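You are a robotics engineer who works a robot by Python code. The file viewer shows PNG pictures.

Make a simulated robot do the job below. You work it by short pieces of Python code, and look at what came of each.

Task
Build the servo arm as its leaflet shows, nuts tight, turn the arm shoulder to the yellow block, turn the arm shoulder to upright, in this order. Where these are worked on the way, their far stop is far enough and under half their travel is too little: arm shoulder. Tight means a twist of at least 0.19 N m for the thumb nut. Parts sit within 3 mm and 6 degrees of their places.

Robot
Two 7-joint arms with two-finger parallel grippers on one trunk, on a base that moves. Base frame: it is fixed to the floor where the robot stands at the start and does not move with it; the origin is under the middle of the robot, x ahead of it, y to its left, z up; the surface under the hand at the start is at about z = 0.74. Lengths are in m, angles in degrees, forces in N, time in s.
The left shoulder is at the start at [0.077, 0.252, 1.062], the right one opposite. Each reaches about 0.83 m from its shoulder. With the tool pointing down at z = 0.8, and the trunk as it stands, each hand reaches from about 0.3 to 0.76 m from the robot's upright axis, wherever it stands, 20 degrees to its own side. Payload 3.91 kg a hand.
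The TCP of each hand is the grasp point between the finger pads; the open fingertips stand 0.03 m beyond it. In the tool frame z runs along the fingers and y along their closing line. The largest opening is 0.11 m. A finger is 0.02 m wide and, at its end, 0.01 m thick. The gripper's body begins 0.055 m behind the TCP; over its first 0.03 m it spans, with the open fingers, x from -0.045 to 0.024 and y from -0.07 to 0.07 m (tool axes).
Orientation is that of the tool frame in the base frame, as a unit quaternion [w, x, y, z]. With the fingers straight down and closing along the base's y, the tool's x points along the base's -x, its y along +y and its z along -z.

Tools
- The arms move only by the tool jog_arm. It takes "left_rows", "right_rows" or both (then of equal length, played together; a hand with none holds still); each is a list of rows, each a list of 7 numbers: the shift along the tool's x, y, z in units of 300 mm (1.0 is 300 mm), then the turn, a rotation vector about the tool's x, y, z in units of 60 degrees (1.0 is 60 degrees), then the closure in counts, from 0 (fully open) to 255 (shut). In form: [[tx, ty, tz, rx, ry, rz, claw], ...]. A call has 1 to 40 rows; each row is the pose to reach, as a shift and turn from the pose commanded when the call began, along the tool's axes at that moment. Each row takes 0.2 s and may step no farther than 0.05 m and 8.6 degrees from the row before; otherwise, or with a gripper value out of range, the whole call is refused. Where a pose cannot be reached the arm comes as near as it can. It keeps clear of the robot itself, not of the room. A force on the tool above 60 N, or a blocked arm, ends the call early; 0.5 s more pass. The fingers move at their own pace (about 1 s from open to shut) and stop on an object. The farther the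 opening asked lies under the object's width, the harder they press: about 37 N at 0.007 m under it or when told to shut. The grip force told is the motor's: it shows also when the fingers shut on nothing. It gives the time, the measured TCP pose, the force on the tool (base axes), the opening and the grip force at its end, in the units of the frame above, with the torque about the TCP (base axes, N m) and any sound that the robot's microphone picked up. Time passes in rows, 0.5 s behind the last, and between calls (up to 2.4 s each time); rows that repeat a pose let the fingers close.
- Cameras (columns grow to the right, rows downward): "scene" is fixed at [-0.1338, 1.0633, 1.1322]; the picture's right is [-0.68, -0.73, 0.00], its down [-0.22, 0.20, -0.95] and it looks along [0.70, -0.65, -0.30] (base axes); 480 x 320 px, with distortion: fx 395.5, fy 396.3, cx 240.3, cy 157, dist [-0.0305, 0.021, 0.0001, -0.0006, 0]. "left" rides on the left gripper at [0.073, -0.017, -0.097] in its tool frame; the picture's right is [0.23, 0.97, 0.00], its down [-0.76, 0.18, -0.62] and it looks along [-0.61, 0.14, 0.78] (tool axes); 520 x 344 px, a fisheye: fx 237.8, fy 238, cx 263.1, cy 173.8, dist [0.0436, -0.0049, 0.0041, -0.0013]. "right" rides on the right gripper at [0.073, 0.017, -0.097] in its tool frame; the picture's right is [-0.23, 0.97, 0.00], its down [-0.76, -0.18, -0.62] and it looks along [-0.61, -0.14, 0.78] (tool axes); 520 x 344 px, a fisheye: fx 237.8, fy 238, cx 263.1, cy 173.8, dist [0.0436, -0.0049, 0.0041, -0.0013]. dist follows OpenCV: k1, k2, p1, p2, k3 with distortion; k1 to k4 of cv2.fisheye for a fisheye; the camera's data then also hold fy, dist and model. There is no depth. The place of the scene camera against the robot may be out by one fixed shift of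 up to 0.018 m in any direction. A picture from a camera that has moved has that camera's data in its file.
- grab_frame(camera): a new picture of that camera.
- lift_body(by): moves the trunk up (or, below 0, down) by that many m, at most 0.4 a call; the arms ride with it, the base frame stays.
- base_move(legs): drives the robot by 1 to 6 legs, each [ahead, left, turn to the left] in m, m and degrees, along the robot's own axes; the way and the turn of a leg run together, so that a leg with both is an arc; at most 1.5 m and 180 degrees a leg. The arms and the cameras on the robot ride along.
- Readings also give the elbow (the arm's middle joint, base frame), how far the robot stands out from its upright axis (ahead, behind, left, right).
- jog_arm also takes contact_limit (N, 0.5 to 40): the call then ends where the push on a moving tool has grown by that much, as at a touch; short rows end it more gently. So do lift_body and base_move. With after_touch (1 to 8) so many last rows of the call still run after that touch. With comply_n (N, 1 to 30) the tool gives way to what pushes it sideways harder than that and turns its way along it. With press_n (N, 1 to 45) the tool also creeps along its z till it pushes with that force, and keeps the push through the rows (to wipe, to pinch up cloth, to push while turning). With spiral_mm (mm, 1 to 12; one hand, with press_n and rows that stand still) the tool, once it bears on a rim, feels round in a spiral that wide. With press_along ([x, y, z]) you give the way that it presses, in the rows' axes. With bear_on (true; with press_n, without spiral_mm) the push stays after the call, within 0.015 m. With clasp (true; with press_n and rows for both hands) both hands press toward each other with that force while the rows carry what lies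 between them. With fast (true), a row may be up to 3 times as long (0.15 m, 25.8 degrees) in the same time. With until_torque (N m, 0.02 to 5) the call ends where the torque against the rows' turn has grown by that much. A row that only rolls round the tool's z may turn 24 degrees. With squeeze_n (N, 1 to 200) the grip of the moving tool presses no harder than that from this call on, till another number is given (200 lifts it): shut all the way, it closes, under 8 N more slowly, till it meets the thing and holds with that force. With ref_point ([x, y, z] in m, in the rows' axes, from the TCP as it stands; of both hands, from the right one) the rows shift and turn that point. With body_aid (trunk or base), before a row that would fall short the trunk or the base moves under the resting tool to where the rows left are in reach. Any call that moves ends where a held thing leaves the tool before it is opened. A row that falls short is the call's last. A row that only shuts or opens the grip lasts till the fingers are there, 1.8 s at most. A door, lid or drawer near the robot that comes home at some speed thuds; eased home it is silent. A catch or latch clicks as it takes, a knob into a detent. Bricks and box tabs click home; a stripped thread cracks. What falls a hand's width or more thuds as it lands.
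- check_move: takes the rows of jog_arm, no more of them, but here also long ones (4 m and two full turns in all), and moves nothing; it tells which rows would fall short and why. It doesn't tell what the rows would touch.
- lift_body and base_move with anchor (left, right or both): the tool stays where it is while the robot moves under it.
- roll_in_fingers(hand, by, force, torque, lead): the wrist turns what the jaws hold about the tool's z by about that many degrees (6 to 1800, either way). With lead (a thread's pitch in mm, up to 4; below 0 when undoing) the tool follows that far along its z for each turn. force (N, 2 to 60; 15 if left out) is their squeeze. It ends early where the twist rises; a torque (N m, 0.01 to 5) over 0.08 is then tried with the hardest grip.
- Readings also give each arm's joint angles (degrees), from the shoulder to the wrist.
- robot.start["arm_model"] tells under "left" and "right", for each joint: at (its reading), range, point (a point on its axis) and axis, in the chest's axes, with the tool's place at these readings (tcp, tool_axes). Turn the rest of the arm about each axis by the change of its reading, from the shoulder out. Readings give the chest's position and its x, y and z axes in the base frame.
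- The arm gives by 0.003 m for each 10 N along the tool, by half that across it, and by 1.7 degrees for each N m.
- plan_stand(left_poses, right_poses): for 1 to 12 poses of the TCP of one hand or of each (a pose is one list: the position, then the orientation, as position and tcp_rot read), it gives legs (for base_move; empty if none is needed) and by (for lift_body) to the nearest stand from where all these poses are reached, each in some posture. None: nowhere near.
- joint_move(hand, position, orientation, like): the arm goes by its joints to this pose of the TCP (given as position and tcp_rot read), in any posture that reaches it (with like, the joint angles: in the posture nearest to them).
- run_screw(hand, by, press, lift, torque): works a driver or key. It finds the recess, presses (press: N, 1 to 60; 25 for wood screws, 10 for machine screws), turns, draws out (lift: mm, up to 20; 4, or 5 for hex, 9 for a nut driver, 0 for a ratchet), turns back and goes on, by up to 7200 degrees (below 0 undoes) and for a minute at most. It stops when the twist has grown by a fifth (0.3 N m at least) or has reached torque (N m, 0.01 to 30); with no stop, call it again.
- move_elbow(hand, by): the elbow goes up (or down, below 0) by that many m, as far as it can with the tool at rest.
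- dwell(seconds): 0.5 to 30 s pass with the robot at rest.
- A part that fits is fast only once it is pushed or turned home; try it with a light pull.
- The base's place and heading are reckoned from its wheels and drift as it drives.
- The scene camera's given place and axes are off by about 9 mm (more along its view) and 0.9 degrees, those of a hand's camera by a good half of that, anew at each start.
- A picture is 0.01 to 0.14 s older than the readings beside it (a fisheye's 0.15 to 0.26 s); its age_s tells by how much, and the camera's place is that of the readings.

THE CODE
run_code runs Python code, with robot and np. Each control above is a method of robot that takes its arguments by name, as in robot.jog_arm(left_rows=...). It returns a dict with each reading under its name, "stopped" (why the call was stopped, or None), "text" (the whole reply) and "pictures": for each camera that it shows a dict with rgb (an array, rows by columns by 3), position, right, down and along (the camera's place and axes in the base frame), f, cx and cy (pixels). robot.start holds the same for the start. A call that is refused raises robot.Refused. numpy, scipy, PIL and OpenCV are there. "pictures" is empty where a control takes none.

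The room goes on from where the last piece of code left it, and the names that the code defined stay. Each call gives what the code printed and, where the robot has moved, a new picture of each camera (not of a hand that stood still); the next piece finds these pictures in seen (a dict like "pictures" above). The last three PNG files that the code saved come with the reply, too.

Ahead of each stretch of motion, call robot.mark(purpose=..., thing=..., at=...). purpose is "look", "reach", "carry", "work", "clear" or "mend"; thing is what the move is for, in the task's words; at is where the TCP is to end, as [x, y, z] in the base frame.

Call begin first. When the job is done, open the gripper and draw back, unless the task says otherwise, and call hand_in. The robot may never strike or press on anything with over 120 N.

Request:
begin()

```text
The code runs in /workdir/runs/start0.
time: 0.0
left_position: [0.4608, 0.3827, 1.0347]
left_tcp_rot: [0.0, -0.001, 1.0, 0.001]
left_ft_force: [-0.6, 0.1, -0.7]
left_moment: [-0.03, -0.02, -0.04]
left_gripper_width: 0.11
left_finger_force: 0.0
left_joint angles: [2.6, 120.6, 40.7, 105.4, 117.1, -89.5, 33.3]
left_elbow: [0.187, 0.5285, 1.2123]
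right_position: [0.4304, -0.0348, 1.0289]
right_tcp_rot: [0.0, 0.001, 1.0, -0.001]
right_ft_force: [-0.1, 0.9, 0.9]
right_moment: [-0.02, -0.01, -0.02]
right_gripper_width: 0.1103
right_finger_force: 0.1
right_joint angles: [123.9, 14.9, -64.1, 103.5, -81.7, 115.2, -89.2]
right_elbow: [0.4038, -0.3097, 1.0849]
trunk travel left (down, up): [-0.325, 0.189]
robot x, y, heading: [0.0007, -0.0036, -0.2]
stands out: [0.512, 0.311, 0.608, 0.377]
chest position: [0.0596, -0.0005, 1.0732]
chest axes: [[0.8457, 0.0, -0.5337], [0.0, 1.0, 0.0], [0.5337, 0.0, 0.8457]]
at 0 s; pictures: scene, right, left
```

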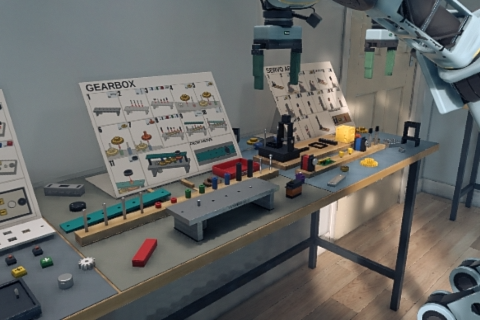

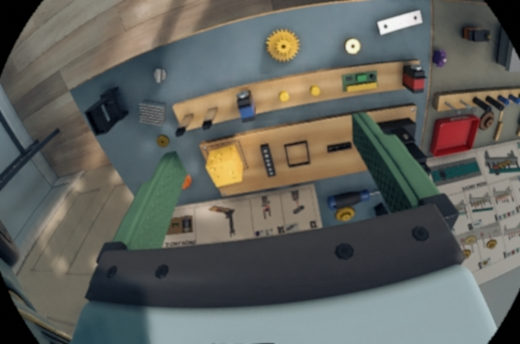

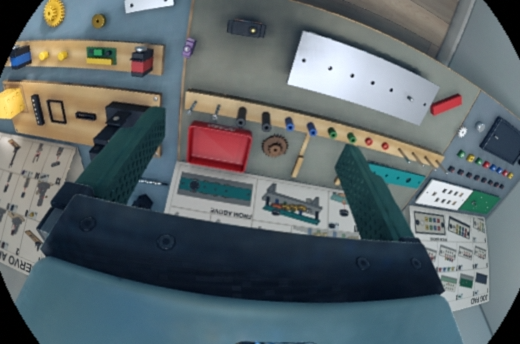

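```python
import os, json
from PIL import Image
print(os.getcwd(), os.listdir('.'))
s=robot.start
for k,v in s.items():
    if k=='pictures':
        for c,p in v.items():
            print(c,{kk:(vv if kk!='rgb' else vv.shape) for kk,vv in p.items()})
    else: print(k,v)
for c,p in s['pictures'].items():
    im=Image.fromarray(p['rgb']); im=im.resize((im.width*3,im.height*3),Image.LANCZOS); im.save(f'{c}0.png')
```

```text
/workdir/runs/start0 ['now.json', '.link', '.new', '.mark', '.shown', 'printed.txt', 'pics']
stopped None
text time: 0.0
left_position: [0.4608, 0.3827, 1.0347]
left_tcp_rot: [0.0, -0.001, 1.0, 0.001]
left_ft_force: [-0.6, 0.1, -0.7]
left_moment: [-0.03, -0.02, -0.04]
left_gripper_width: 0.11
left_finger_force: 0.0
left_joint angles: [2.6, 120.6, 40.7, 105.4, 117.1, -89.5, 33.3]
left_elbow: [0.187, 0.5285, 1.2123]
right_position: [0.4304, -0.0348, 1.0289]
right_tcp_rot: [0.0, 0.001, 1.0, -0.001]
right_ft_force: [-0.1, 0.9, 0.9]
right_moment: [-0.02, -0.01, -0.02]
right_gripper_width: 0.1103
right_finger_force: 0.1
right_joint angles: [123.9, 14.9, -64.1, 103.5, -81.7, 115.2, -89.2]
right_elbow: [0.4038, -0.3097, 1.0849]
trunk travel left (down, up): [-0.325, 0.189]
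robot x, y, heading: [0.0007, -0.0036, -0.2]
stands out: [0.512, 0.311, 0.608, 0.377]
chest position: [0.0596, -0.0005, 1.0732]
chest axes: [[0.8457, 0.0, -0.5337], [0.0, 1.0, 0.0], [0.5337, 0.0, 0.8457]]
time 0.0
left_position [0.4608, 0.3827, 1.0347]
left_tcp_rot [0.0, -0.001, 1.0, 0.001]
left_ft_force [-0.6, 0.1, -0.7]
left_moment [-0.03, -0.02, -0.04]
left_gripper_width 0.11
left_finger_force 0.0
left_joint angles [2.6, 120.6, 40.7, 105.4, 117.1, -89.5, 33.3]
left_elbow [0.187, 0.5285, 1.2123]
right_position [0.4304, -0.0348, 1.0289]
right_tcp_rot [0.0, 0.001, 1.0, -0.001]
right_ft_force [-0.1, 0.9, 0.9]
right_moment [-0.02, -0.01, -0.02]
right_gripper_width 0.1103
right_finger_force 0.1
right_joint angles [123.9, 14.9, -64.1, 103.5, -81.7, 115.2, -89.2]
right_elbow [0.4038, -0.3097, 1.0849]
trunk travel left (down, up) [-0.325, 0.189]
robot x, y, heading [0.0007, -0.0036, -0.2]
stands out [0.512, 0.311, 0.608, 0.377]
chest position [0.0596, -0.0005, 1.0732]
chest axes [[0.8457, 0.0, -0.5337], [0.0, 1.0, 0.0], [0.5337, 0.0, 0.8457]]
scene {'position': array([-0.1338,  1.0633,  1.1322]), 'right': array([-0.6843, -0.7292,  0.    ]), 'down': array([-0.2183,  0.2049, -0.9541]), 'along': array([ 0.6957, -0.6529, -0.2994]), 'f': 395.5, 'cx': 240.3, 'cy': 157.0, 'fy': 396.3, 'dist': array([-0.0305,  0.021 ,  0.0001, -0.0006,  0.    ]), 'model': 'radial', 'age_s': 0.051, 'rgb': (320, 480, 3)}
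right {'position': array([ 0.3571, -0.0168,  1.1264]), 'right': array([0.2257, 0.9742, 0.    ]), 'down': array([ 0.7625, -0.1767,  0.6223]), 'along': array([ 0.6063, -0.1404, -0.7827]), 'f': 237.8, 'cx': 263.1, 'cy': 173.8, 'fy': 238.0, 'dist': array([ 0.0436, -0.0049,  0.0041, -0.0013]), 'model': 'fisheye', 'age_s': 0.209, 'rgb': (344, 520, 3)}
left {'position': array([0.3876, 0.3655, 1.131 ]), 'right': array([-2.280e-01,  9.736e-01, -8.000e-04]), 'down': array([0.7611, 0.1787, 0.6234]), 'along': array([ 0.6071,  0.1416, -0.7818]), 'f': 237.8, 'cx': 263.1, 'cy': 173.8, 'fy': 238.0, 'dist': array([ 0.0436, -0.0049,  0.0041, -0.0013]), 'model': 'fisheye', 'age_s': 0.222, 'rgb': (344, 520, 3)}
arm_model {'left': {'at': [2.61, 120.61, 40.68, 105.4, 117.14, -89.47, 33.32], 'range': [[-66.0, 170.0], [-23.0, 147.0], [-147.0, 147.0], [2.0, 144.0], [-164.0, 164.0], [-115.0, 115.0], [-172.0, 172.0]], 'point': [[0.02, 0.182, 0.0], [0.02, 0.252, 0.0], [0.0177, 0.3379, 0.0508], [0.0342, 0.5285, 0.1871], [0.1094, 0.4968, 0.2497], [0.2581, 0.3822, 0.3413], [0.2875, 0.3822, 0.2948]], 'axis': [[0.0, -1.0, 0.0], [0.999, 0.0, 0.0456], [0.0232, -0.8606, -0.5087], [0.6809, 0.3862, -0.6223], [-0.7119, 0.5485, -0.4386], [-0.4636, -0.8361, -0.2932], [-0.5341, -0.0004, 0.8454]], 'slides': [False, False, False, False, False, False, False], 'tcp': [0.3596, 0.3823, 0.1807], 'tool_axes': [[-0.8454, -0.001, -0.5341], [-0.001, 1.0, -0.0002], [0.5341, 0.0004, -0.8454]]}, 'right': {'at': [123.92, 14.88, -64.06, 103.47, -81.7, 115.16, -89.18], 'range': [[-66.0, 170.0], [-23.0, 147.0], [-147.0, 147.0], [2.0, 144.0], [-164.0, 164.0], [-115.0, 115.0], [-172.0, 172.0]], 'point': [[0.02, -0.182, 0.0], [0.02, -0.252, 0.0], [0.1001, -0.2776, 0.0538], [0.2853, -0.3114, 0.1942], [0.285, -0.2238, 0.2481], [0.2353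, -0.0348, 0.3217], [0.2646, -0.0348, 0.2752]], 'axis': [[0.0, -1.0, 0.0], [0.558, 0.0, -0.8298], [0.802, -0.2567, 0.5393], [-0.595, -0.4228, 0.6836], [-0.2379, 0.905, 0.3527], [-0.8456, -0.0143, -0.5336], [0.5337, 0.0, -0.8457]], 'slides': [False, False, False, False, False, False, False], 'tcp': [0.3367, -0.0348, 0.1611], 'tool_axes': [[-0.8457, 0.0, -0.5337], [0.0, 1.0, 0.0], [0.5337, 0.0, -0.8457]]}}
at 0 s; pictures: scene0.png, right0.png, left0.png
```

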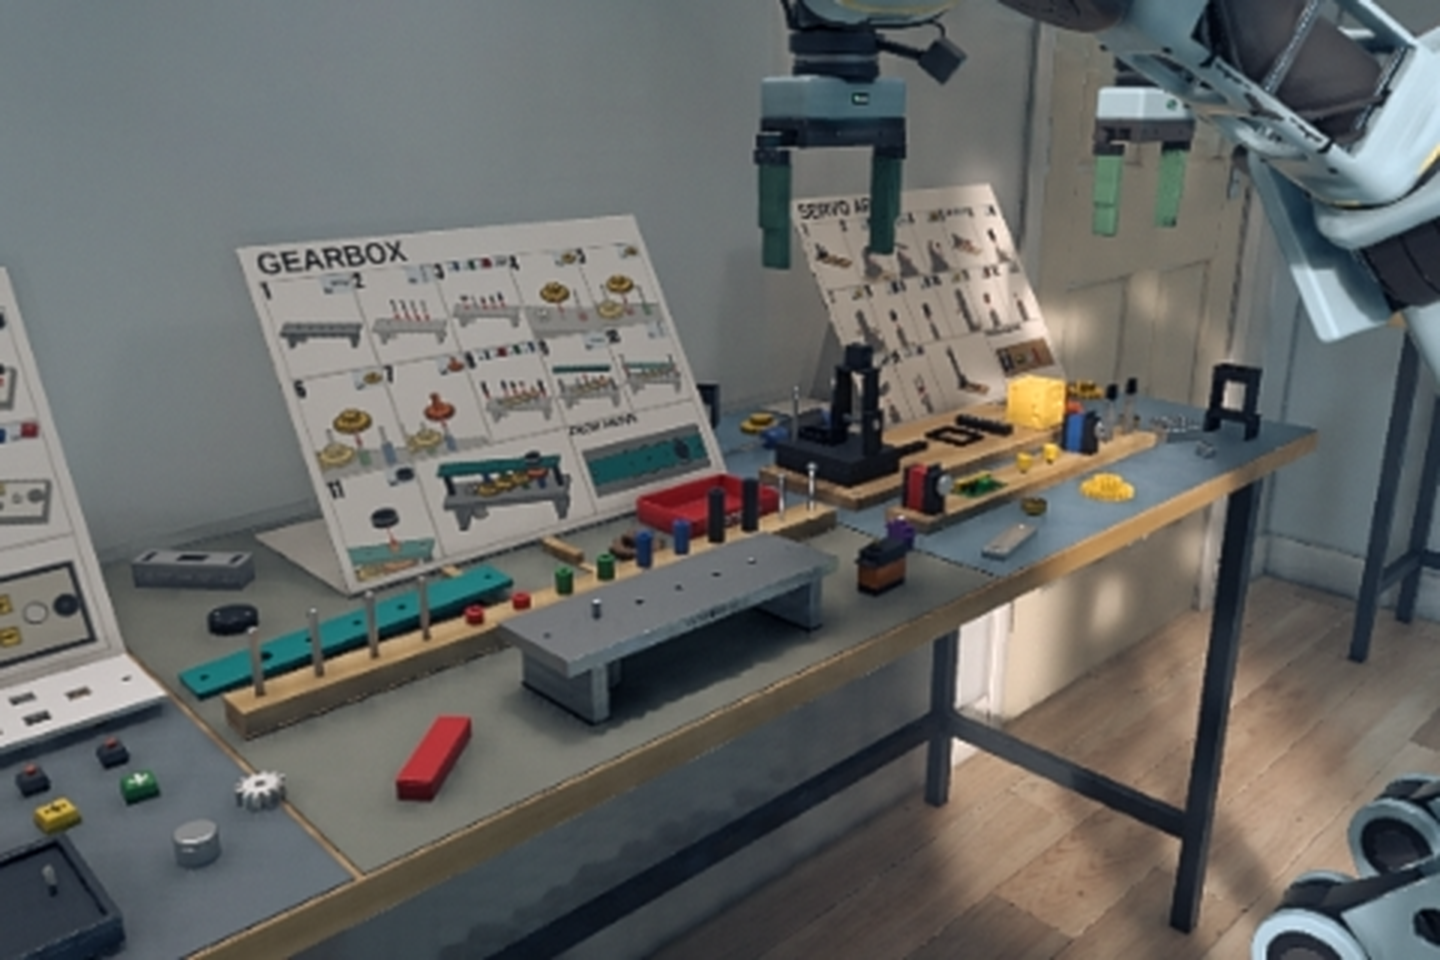

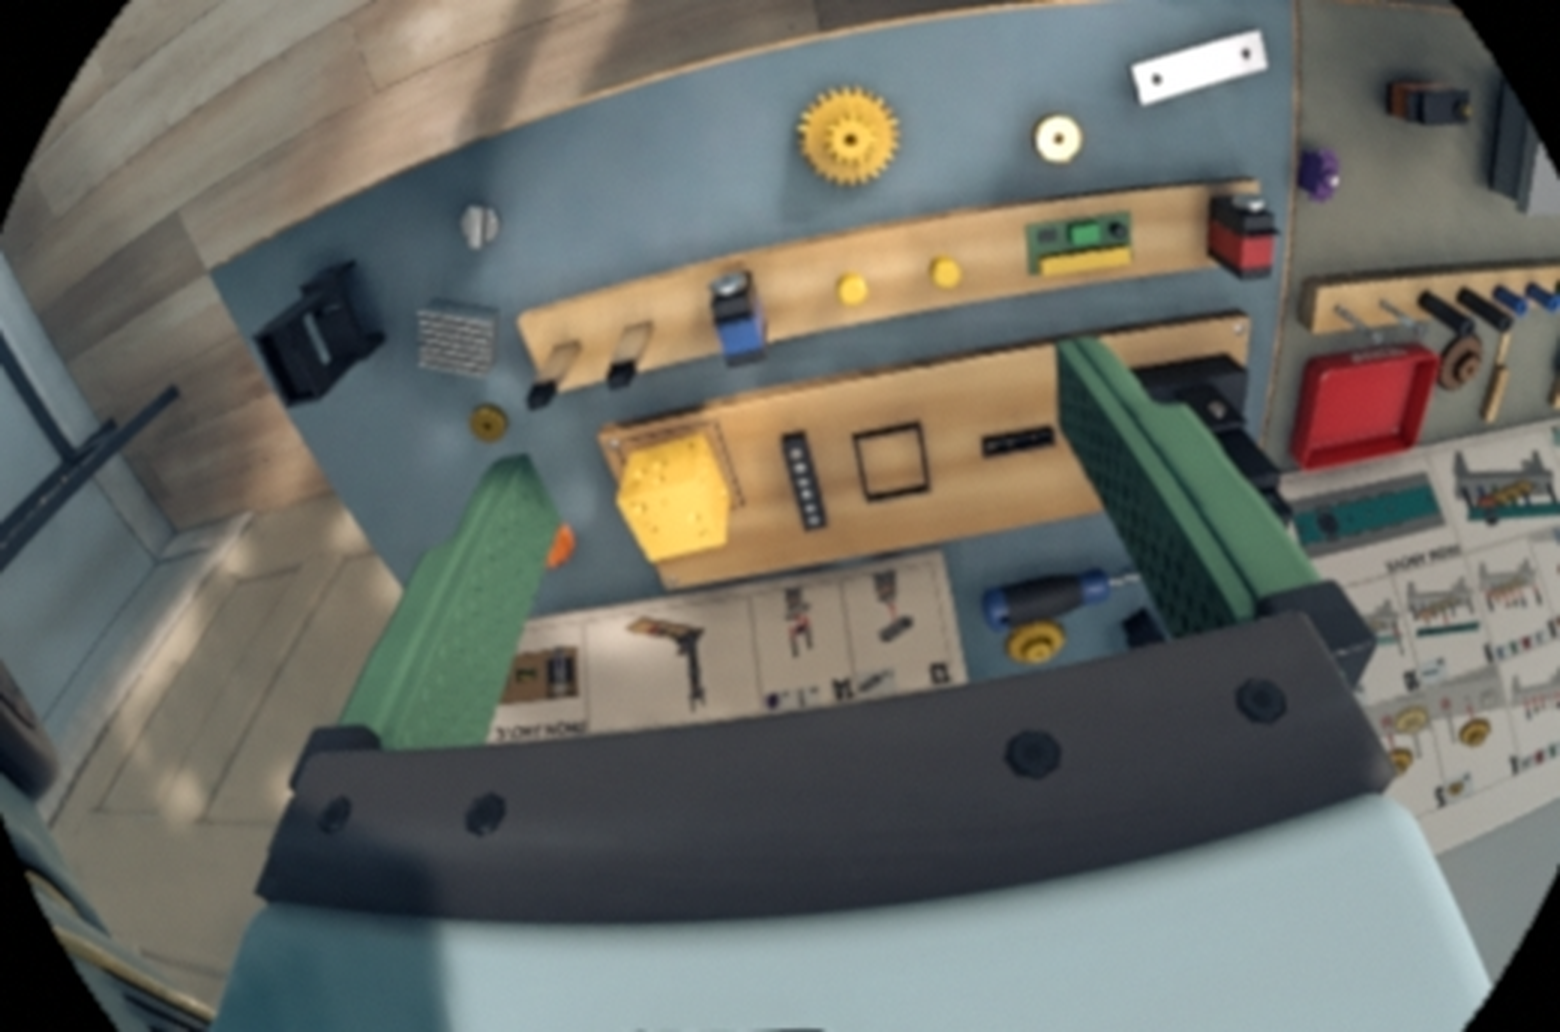

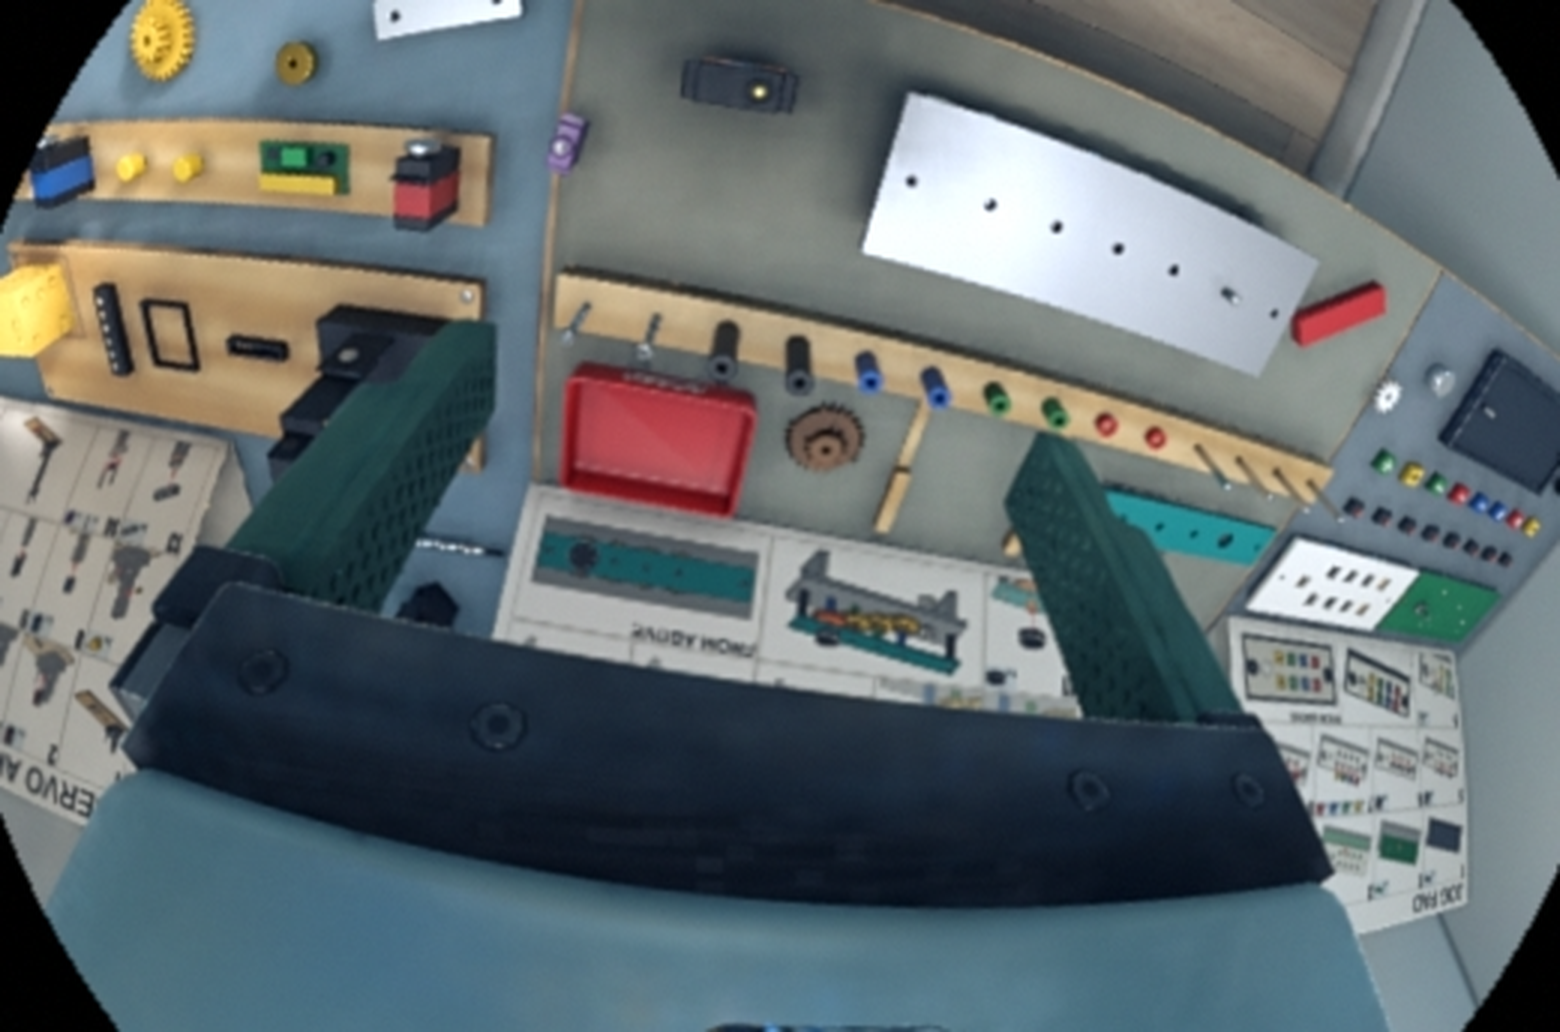

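```python
import cv2
from scipy.spatial.transform import Rotation as Rot
def K(p): return np.array([[p['f'],0,p['cx']],[0,p['fy'],p['cy']],[0,0,1.]])
def Rcam(p): return np.array([p['right'],p['down'],p['along']],float)  # rows
def ray(p,uv):
    uv=np.array(uv,float).reshape(-1,1,2)
    if p['model']=='fisheye':
        x=(uv[:,0,0]-p['cx'])/p['f']; y=(uv[:,0,1]-p['cy'])/p['fy']
        td=np.hypot(x,y); t=td.copy(); k=p['dist']
        for _ in range(20):
            f=t*(1+k[0]*t**2+k[1]*t**4+k[2]*t**6+k[3]*t**8)-td
            t-=f/(1+3*k[0]*t**2+5*k[1]*t**4+7*k[2]*t**6+9*k[3]*t**8)
        s=np.sin(t)/np.maximum(td,1e-9)
        d=np.stack([x*s,y*s,np.cos(t)],1)
    else:
        n=cv2.undistortPoints(uv,K(p),np.array(p['dist'],float))[:,0]
        d=np.c_[n,np.ones(len(n))]; d/=np.linalg.norm(d,axis=1)[:,None]
    return d@Rcam(p)
def proj(p,X):
    X=np.array(X,float).reshape(-1,3); c=(X-p['position'])@Rcam(p).T
    k=p['dist']
    if p['model']=='fisheye':
        r=np.hypot(c[:,0],c[:,1]); t=np.arctan2(r,c[:,2])
        td=t*(1+k[0]*t**2+k[1]*t**4+k[2]*t**6+k[3]*t**8); s=td/np.maximum(r,1e-12)
        return np.c_[p['f']*c[:,0]*s+p['cx'],p['fy']*c[:,1]*s+p['cy']]
    x=c[:,0]/c[:,2];y=c[:,1]/c[:,2];r2=x*x+y*y
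    g=1+k[0]*r2+k[1]*r2**2+k[4]*r2**3
    xd=x*g+2*k[2]*x*y+k[3]*(r2+2*x*x); yd=y*g+k[2]*(r2+2*y*y)+2*k[3]*x*y
    return np.c_[p['f']*xd+p['cx'],p['fy']*yd+p['cy']]
def onz(p,uv,z):
    d=ray(p,uv); t=(z-p['position'][2])/d[:,2]; return p['position']+d*t[:,None]
def tri(obs):
    A=np.zeros((3,3));b=np.zeros(3);L=[]
    for p,uv in obs:
        d=ray(p,uv)[0];M=np.eye(3)-np.outer(d,d);A+=M;b+=M@p['position'];L.append((M,p['position']))
    X=np.linalg.solve(A,b); return X,[round(float(np.linalg.norm(M@(X-o)))*1000,1) for M,o in L]
def warp(p,O,U,V,w,h,res):
    # plane picture: O top-left, U right, V down
    a,b=np.meshgrid(np.arange(int(w/res))*res,np.arange(int(h/res))*res)
    X=np.array(O)+a[...,None]*np.array(U)+b[...,None]*np.array(V)
    uv=proj(p,X.reshape(-1,3)).reshape(a.shape+(2,)).astype(np.float32)
    return cv2.remap(p['rgb'],uv[...,0],uv[...,1],cv2.INTER_CUBIC)
def top(p,x0,x1,y0,y1,z,res=0.0005,grid=0.05,gam=1):
    im=warp(p,[x1,y1,z],[0,-1,0],[-1,0,0],y1-y0,x1-x0,res)
    if gam!=1: im=(255*(im/255.)**gam).astype(np.uint8)
    im=np.ascontiguousarray(im)
    if grid:
        for x in np.arange(np.ceil(x0/grid),x1/grid+1e-6)*grid:
            r=int(round((x1-x)/res)); cv2.line(im,(0,r),(12,r),(255,0,0),1); cv2.putText(im,f'{x:.2f}',(14,r+4),0,0.45,(255,0,0),1)
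        for y in np.arange(np.ceil(y0/grid),y1/grid+1e-6)*grid:
            c=int(round((y1-y)/res)); cv2.line(im,(c,0),(c,12),(255,0,0),1); cv2.putText(im,f'{y:.2f}',(c-18,26),0,0.45,(255,0,0),1)
    return im
def save(im,n): Image.fromarray(im).save(n)
def crop(p,u0,v0,u1,v1,s=6,gam=1,grid=10):
    im=p['rgb'][v0:v1,u0:u1]
    im=cv2.resize(im,None,fx=s,fy=s,interpolation=cv2.INTER_CUBIC)
    if gam!=1: im=(255*(im/255.)**gam).astype(np.uint8)
    im=np.ascontiguousarray(im)
    if grid:
        for u in range(-(-u0//grid)*grid,u1,grid):
            c=int((u-u0+.5)*s); cv2.line(im,(c,0),(c,8),(255,0,0),1); cv2.putText(im,str(u),(c-12,20),0,0.4,(255,0,0),1)
        for v in range(-(-v0//grid)*grid,v1,grid):
            c=int((v-v0+.5)*s); cv2.line(im,(0,c),(8,c),(255,0,0),1); cv2.putText(im,str(v),(10,c+4),0,0.4,(255,0,0),1)
    return im
P0=robot.start['pictures']
S0,R0,L0=P0['scene'],P0['right'],P0['left']
print(tri([(R0,[1058/3,138/3]),(L0,[294/3,63/3]),(S0,[1034/3,502/3])]))
print(tri([(R0,[850/3,139/3]),(L0,[148/3,40/3]),(S0,[1107/3,482/3])]))
print(tri([(R0,[1238/3,328/3]),(L0,[467/3,295/3])]))
print('leaf BL',tri([(R0,[943/3,551/3]),(L0,[224/3,441/3])]))
print('leaf TL',tri([(S0,[790/3,200/3]),(L0,[85/3,820/3])]))
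print('leaf BR', onz(S0,[1066/3,378/3],0.74))
save(top(R0,0.25,0.75,-0.45,0.25,0.745,0.0005),'a.png')
save(crop(S0,240,50,440,200,7,0.8),'b.png')
```

```text
(array([0.43417219, 0.10760878, 0.76417456]), [5.2, 4.5, 9.3])
(array([0.41704586, 0.00238374, 0.76777384]), [4.2, 5.4, 9.2])
(array([0.55507122, 0.2165339 , 0.76261322]), [0.4, 0.4])
leaf BL (array([0.68902624, 0.0144604 , 0.76549987]), [2.9, 2.9])
leaf TL (array([ 0.94613699, -0.09154041,  0.99686916]), [16.0, 16.0])
leaf BR [[ 0.76255473 -0.47685503  0.74      ]]
at 0 s; pictures: a.png, b.png
```

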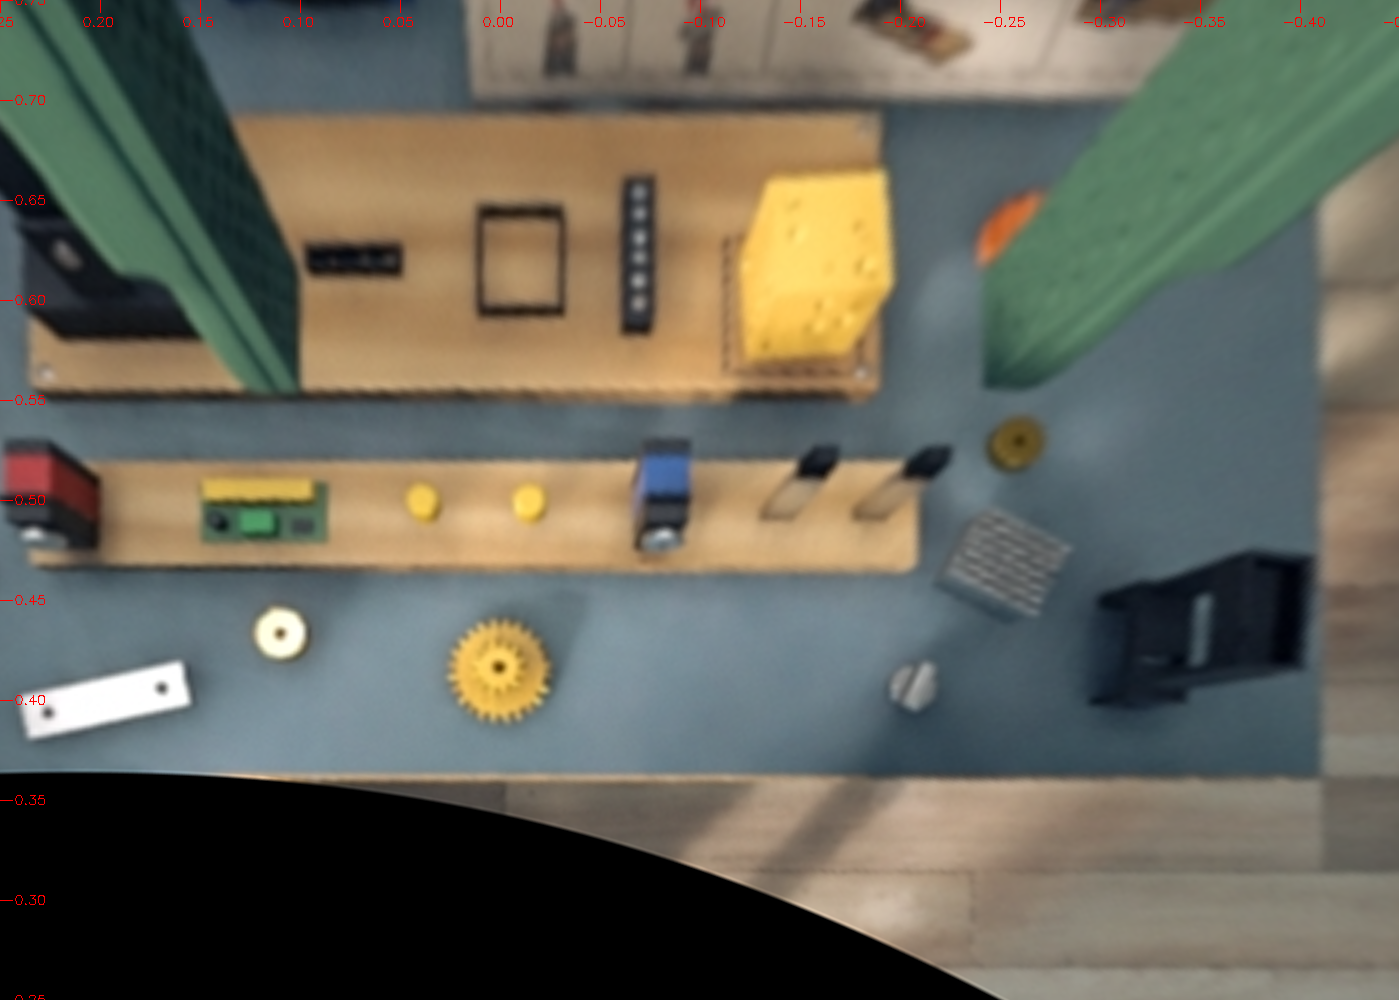

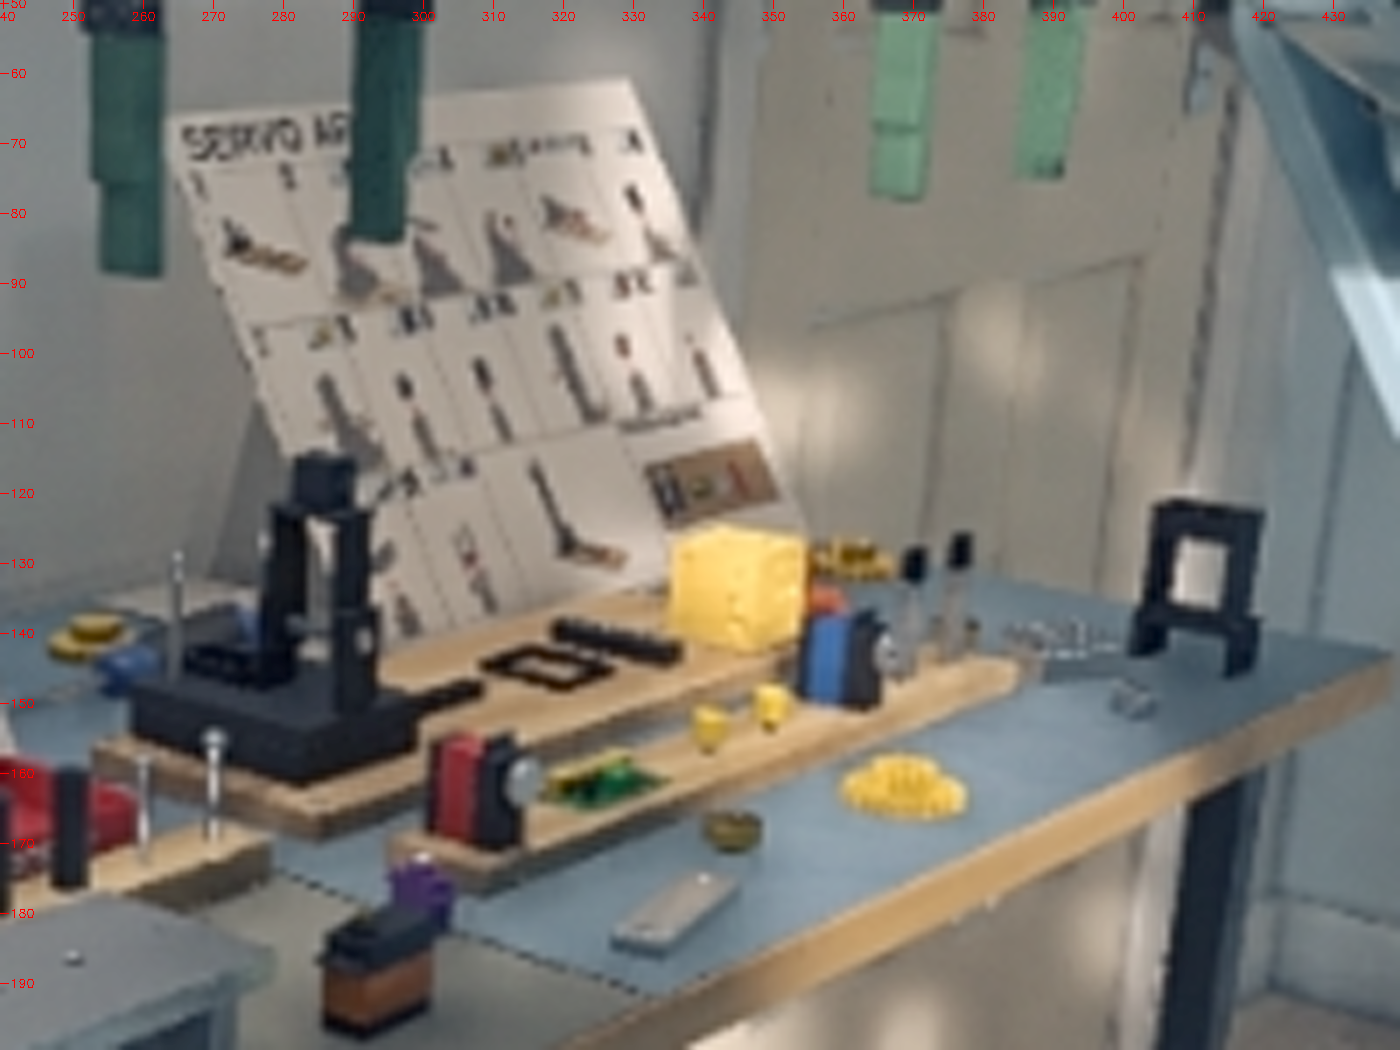

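```python
def ony(p,uv,y):
    d=ray(p,uv); t=(y-p['position'][1])/d[:,1]; return p['position']+d*t[:,None]
def onx(p,uv,x):
    d=ray(p,uv); t=(x-p['position'][0])/d[:,0]; return p['position']+d*t[:,None]
print(ony(S0,[263.3,66],0.015), ony(S0,[328.5,60.5],-0.395),ony(L0,[85/3,820/3],0.015))
CUR={'r':robot.start}
def q2R(q): return Rot.from_quat([q[1],q[2],q[3],q[0]]).as_matrix()
def R2q(R):
    q=Rot.from_matrix(R).as_quat(); return [q[3],q[0],q[1],q[2]]
def pose(h,r=None):
    r=r or CUR['r']; return np.array(r[h+'_position'],float),q2R(r[h+'_tcp_rot'])
DOWN=np.array([[-1,0,0],[0,1,0],[0,0,-1.]])
def Rx(a): return Rot.from_euler('x',a,degrees=True).as_matrix()
def Ry(a): return Rot.from_euler('y',a,degrees=True).as_matrix()
def Rz(a): return Rot.from_euler('z',a,degrees=True).as_matrix()
CMD={h:pose(h) for h in('left','right')}
CLAW={'left':0,'right':0}
def w2c(w): return float(np.clip(255*(1-w/0.11),0,255))
def mkrows(h,wps,step=0.035,astep=7.5,start=None,ease=True):
    # wps: list of (pos,R,claw) ; returns rows
    p0,R0_=start or CMD[h]; rows=[]; pp,Rp,cp=p0,R0_,CLAW[h]
    for w in wps:
        p,R,c=w[:3]; p=pp if p is None else np.array(p,float); R=Rp if R is None else R; c=cp if c is None else c
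        st=w[3] if len(w)>3 else step
        rv=Rot.from_matrix(Rp.T@R).as_rotvec()
        n=max(1,int(np.ceil(max(np.linalg.norm(p-pp)/st,np.degrees(np.linalg.norm(rv))/astep)-1e-6)))
        for i in range(1,n+1):
            t=i/n; pi=pp+(p-pp)*t; Ri=Rp@Rot.from_rotvec(rv*t).as_matrix()
            rows.append(list(R0_.T@(pi-p0)/0.3)+list(np.degrees(Rot.from_matrix(R0_.T@Ri).as_rotvec())/60)+[cp+(c-cp)*t])
        pp,Rp,cp=p,R,c
    return [[float(x) for x in r] for r in rows],(pp,Rp,cp)
def show(r,h):
    p,R=pose(h,r)
    print('t',r['time'],'stopped:',r['stopped'],'| p',np.round(p,4),'z',np.round(R[:,2],3),'y',np.round(R[:,1],3),'F',r[h+'_ft_force'],'M',r[h+'_moment'],'w',r[h+'_gripper_width'],'gf',r[h+'_finger_force'],'q',r[h+'_joint angles'])
    known=('time:','left_','right_','trunk travel','robot x','stands out','chest ')
    for l in r['text'].split('\n'):
        if not l.startswith(known): print('   >',l)
def go(h,wps,step=0.035,astep=7.5,hold=0,**kw):
    rows,(p,R,c)=mkrows(h,wps,step,astep)
    rows+= [rows[-1]]*hold
    r=robot.jog_arm(**{h+'_rows':rows},**kw); CUR['r']=r
    CMD[h]=(p,R) if not r['stopped'] and not any(k in kw for k in('press_n','comply_n')) else pose(h,r)
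    CLAW[h]=c; show(r,h); return r
def chk(h,wps,step=0.1,astep=20):
    rows,_=mkrows(h,wps,step,astep); r=robot.check_move(**{h+'_rows':rows}); print(r['text'])
CAMOFF={'right':np.array([0.073,0.017,-0.097]),'left':np.array([0.073,-0.017,-0.097])}
Rl=Ry(-38)@DOWN
print(Rl)
n=np.array([np.cos(np.radians(30)),0,-np.sin(np.radians(30))])
C=np.array([0.775,-0.19,0.875])
cam=C-n*0.25; tcp=cam-Rl@CAMOFF['right']; print(cam,tcp)
chk('right',[(tcp,Rl,0)])
```

```text
[[0.86295343 0.015      1.01936732]] [[ 0.86939156 -0.395       1.02063236]] [[0.80074239 0.015      1.02292836]]
[[-0.78801075  0.          0.61566148]
 [ 0.          1.          0.        ]
 [-0.61566148  0.         -0.78801075]]
[ 0.55849365 -0.19        1.        ] [ 0.6757376  -0.207       0.96850624]
every row is in reach
at 0 s; pictures: scene
```

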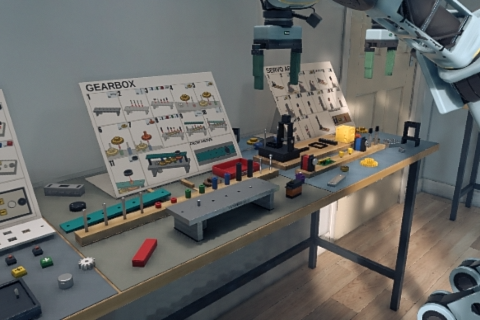

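```python
Rl=Ry(-35)@DOWN
C=np.array([0.795,-0.18,0.92])
cam=C-n*0.205; tcp=cam-Rl@CAMOFF['right']; print(cam,tcp)
robot.mark(purpose='look',thing='servo arm leaflet',at=list(tcp))
r=go('right',[(tcp,Rl,0)],step=0.03)
A1=robot.grab_frame(camera='right')['pictures']['right']
LO=np.array([0.853,0.025,1.025]); LU=np.array([0,-1,0.]); LV=np.array([-0.485,0,-0.875])
save(warp(A1,LO-0.01*LV,LU,LV,0.44,0.33,0.0003),'a.png')
```

```text
[ 0.61746479 -0.18        1.0225    ] [ 0.73289981 -0.197       0.98491333]
t 2.9 stopped: None | p [ 0.7344 -0.1955  0.9849] z [ 0.572  0.003 -0.82 ] y [-0.003  1.     0.001] F [-0.1, 0.5, 0.3] M [0.01, 0.01, -0.02] w 0.1103 gf 0.0 q [128.0, 28.1, -85.6, 70.9, -111.6, 72.8, -135.0]
   > right joints allow a turn about the tool's z of: [330.0, -40.0]
at 3 s; pictures: scene, right, a.png
```

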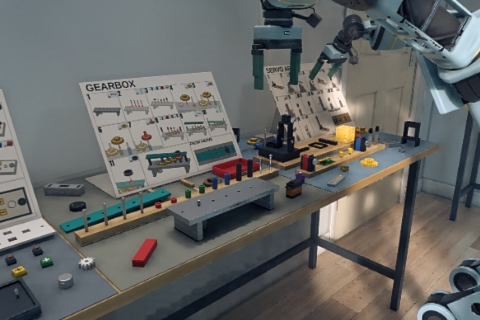

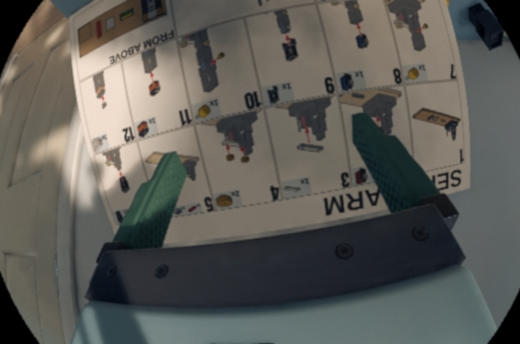

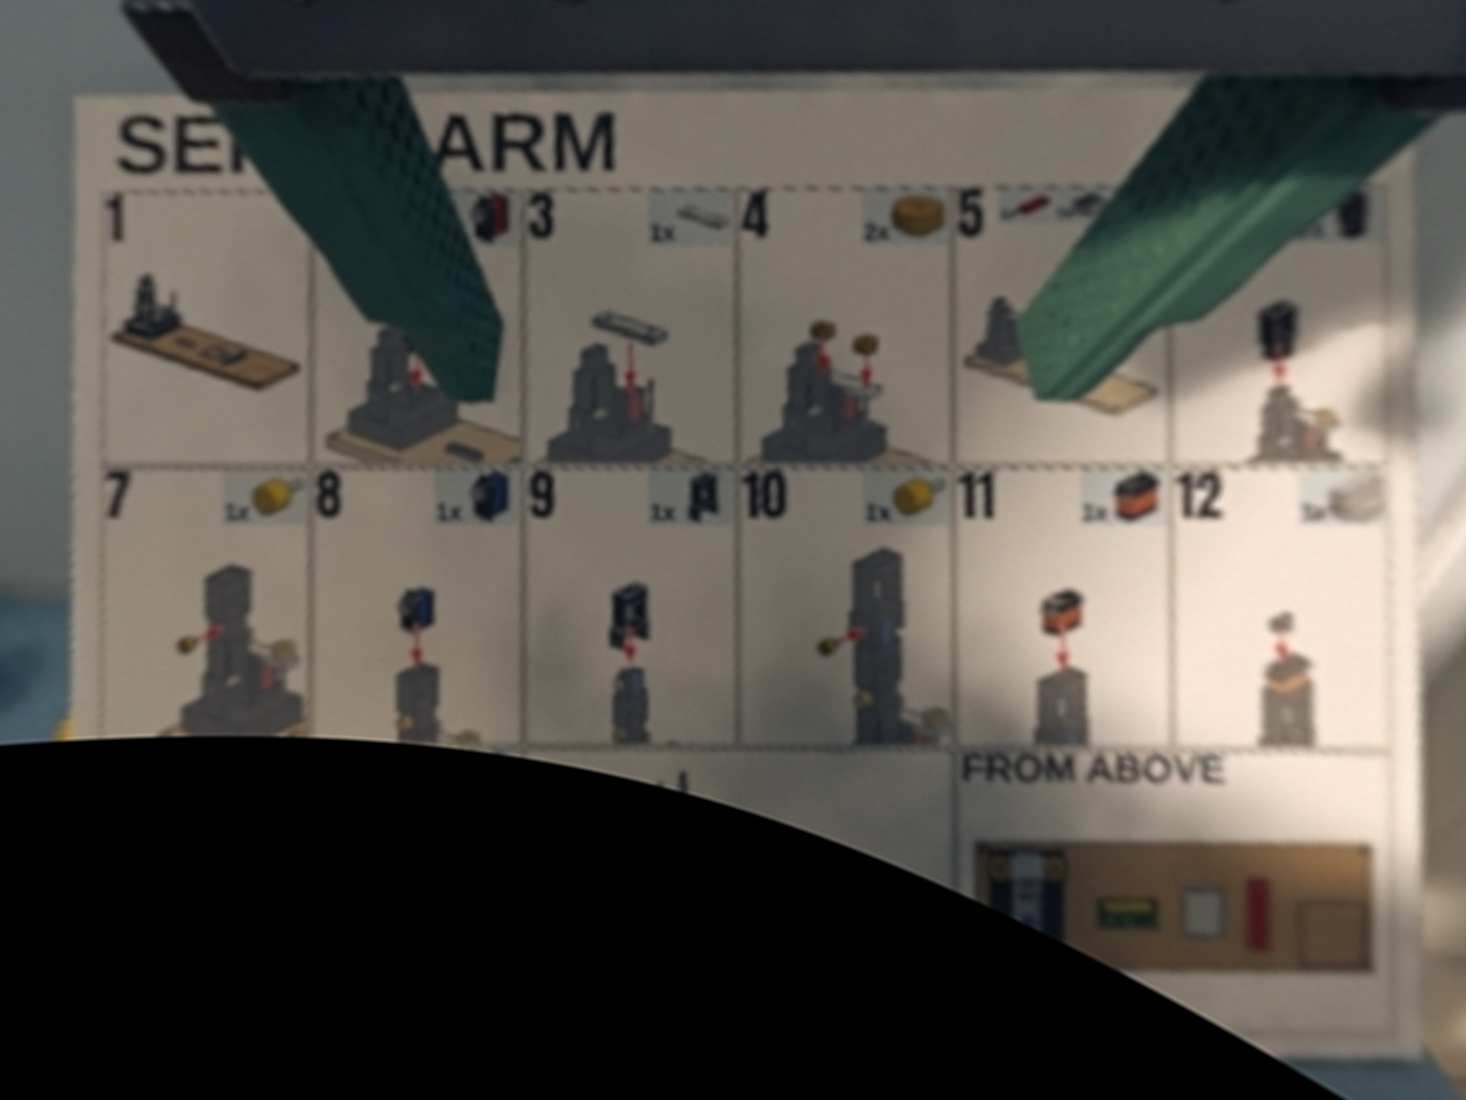

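```python
def grab(c,n=6):
    ps=[robot.grab_frame(camera=c)['pictures'][c] for _ in range(n)]
    p=dict(ps[-1]); p['f32']=np.mean([q['rgb'].astype(np.float32) for q in ps],0); p['rgb']=np.clip(p['f32']+.5,0,255).astype(np.uint8); return p
def deconv(f,sig=0.8,it=15):
    f=np.maximum(f.astype(np.float32),1); u=f.copy()
    for _ in range(it):
        u*=cv2.GaussianBlur(f/np.maximum(cv2.GaussianBlur(u,(0,0),sig),1e-3),(0,0),sig)
    return u
def sharp(p,sig=0.8,it=12,gain=1.0,gam=1.0):
    q=dict(p); u=deconv(p.get('f32',p['rgb']),sig,it); q['rgb']=np.clip(255*np.clip(u*gain/255,0,1)**gam,0,255).astype(np.uint8); return q
A1=grab('right',12); print(robot.grab_frame(camera='right')['time'])
A1s=sharp(A1,0.8,15,1.3,0.75)
save(warp(A1s,LO+0.04*LV+0.02*LU,LU,LV,0.21,0.18,0.00014),'a.png')
save(warp(A1s,LO+0.04*LV+0.215*LU,LU,LV,0.21,0.18,0.00014),'b.png')
save(warp(A1s,LO+0.21*LV+0.27*LU,LU,LV,0.16,0.09,0.00012),'c.png')
```

```text
Traceback (most recent call last):
  File "code5", line 12, in <module>
    A1=grab('right',12); print(robot.grab_frame(camera='right')['time'])
                               ~~~~~~~~~~~~~~~~~~~~~~~~~~~~~~~~^^^^^^^^
KeyError: 'time'
at 3 s; pictures: none, as the robot has not moved
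```

```python
A1s=sharp(A1,0.8,15,1.3,0.75)
save(warp(A1s,LO+0.04*LV+0.02*LU,LU,LV,0.21,0.18,0.00014),'a.png')
save(warp(A1s,LO+0.04*LV+0.215*LU,LU,LV,0.21,0.18,0.00014),'b.png')
save(warp(A1s,LO+0.21*LV+0.27*LU,LU,LV,0.16,0.09,0.00012),'c.png')
```

```text
at 3 s; pictures: a.png, b.png, c.png
```

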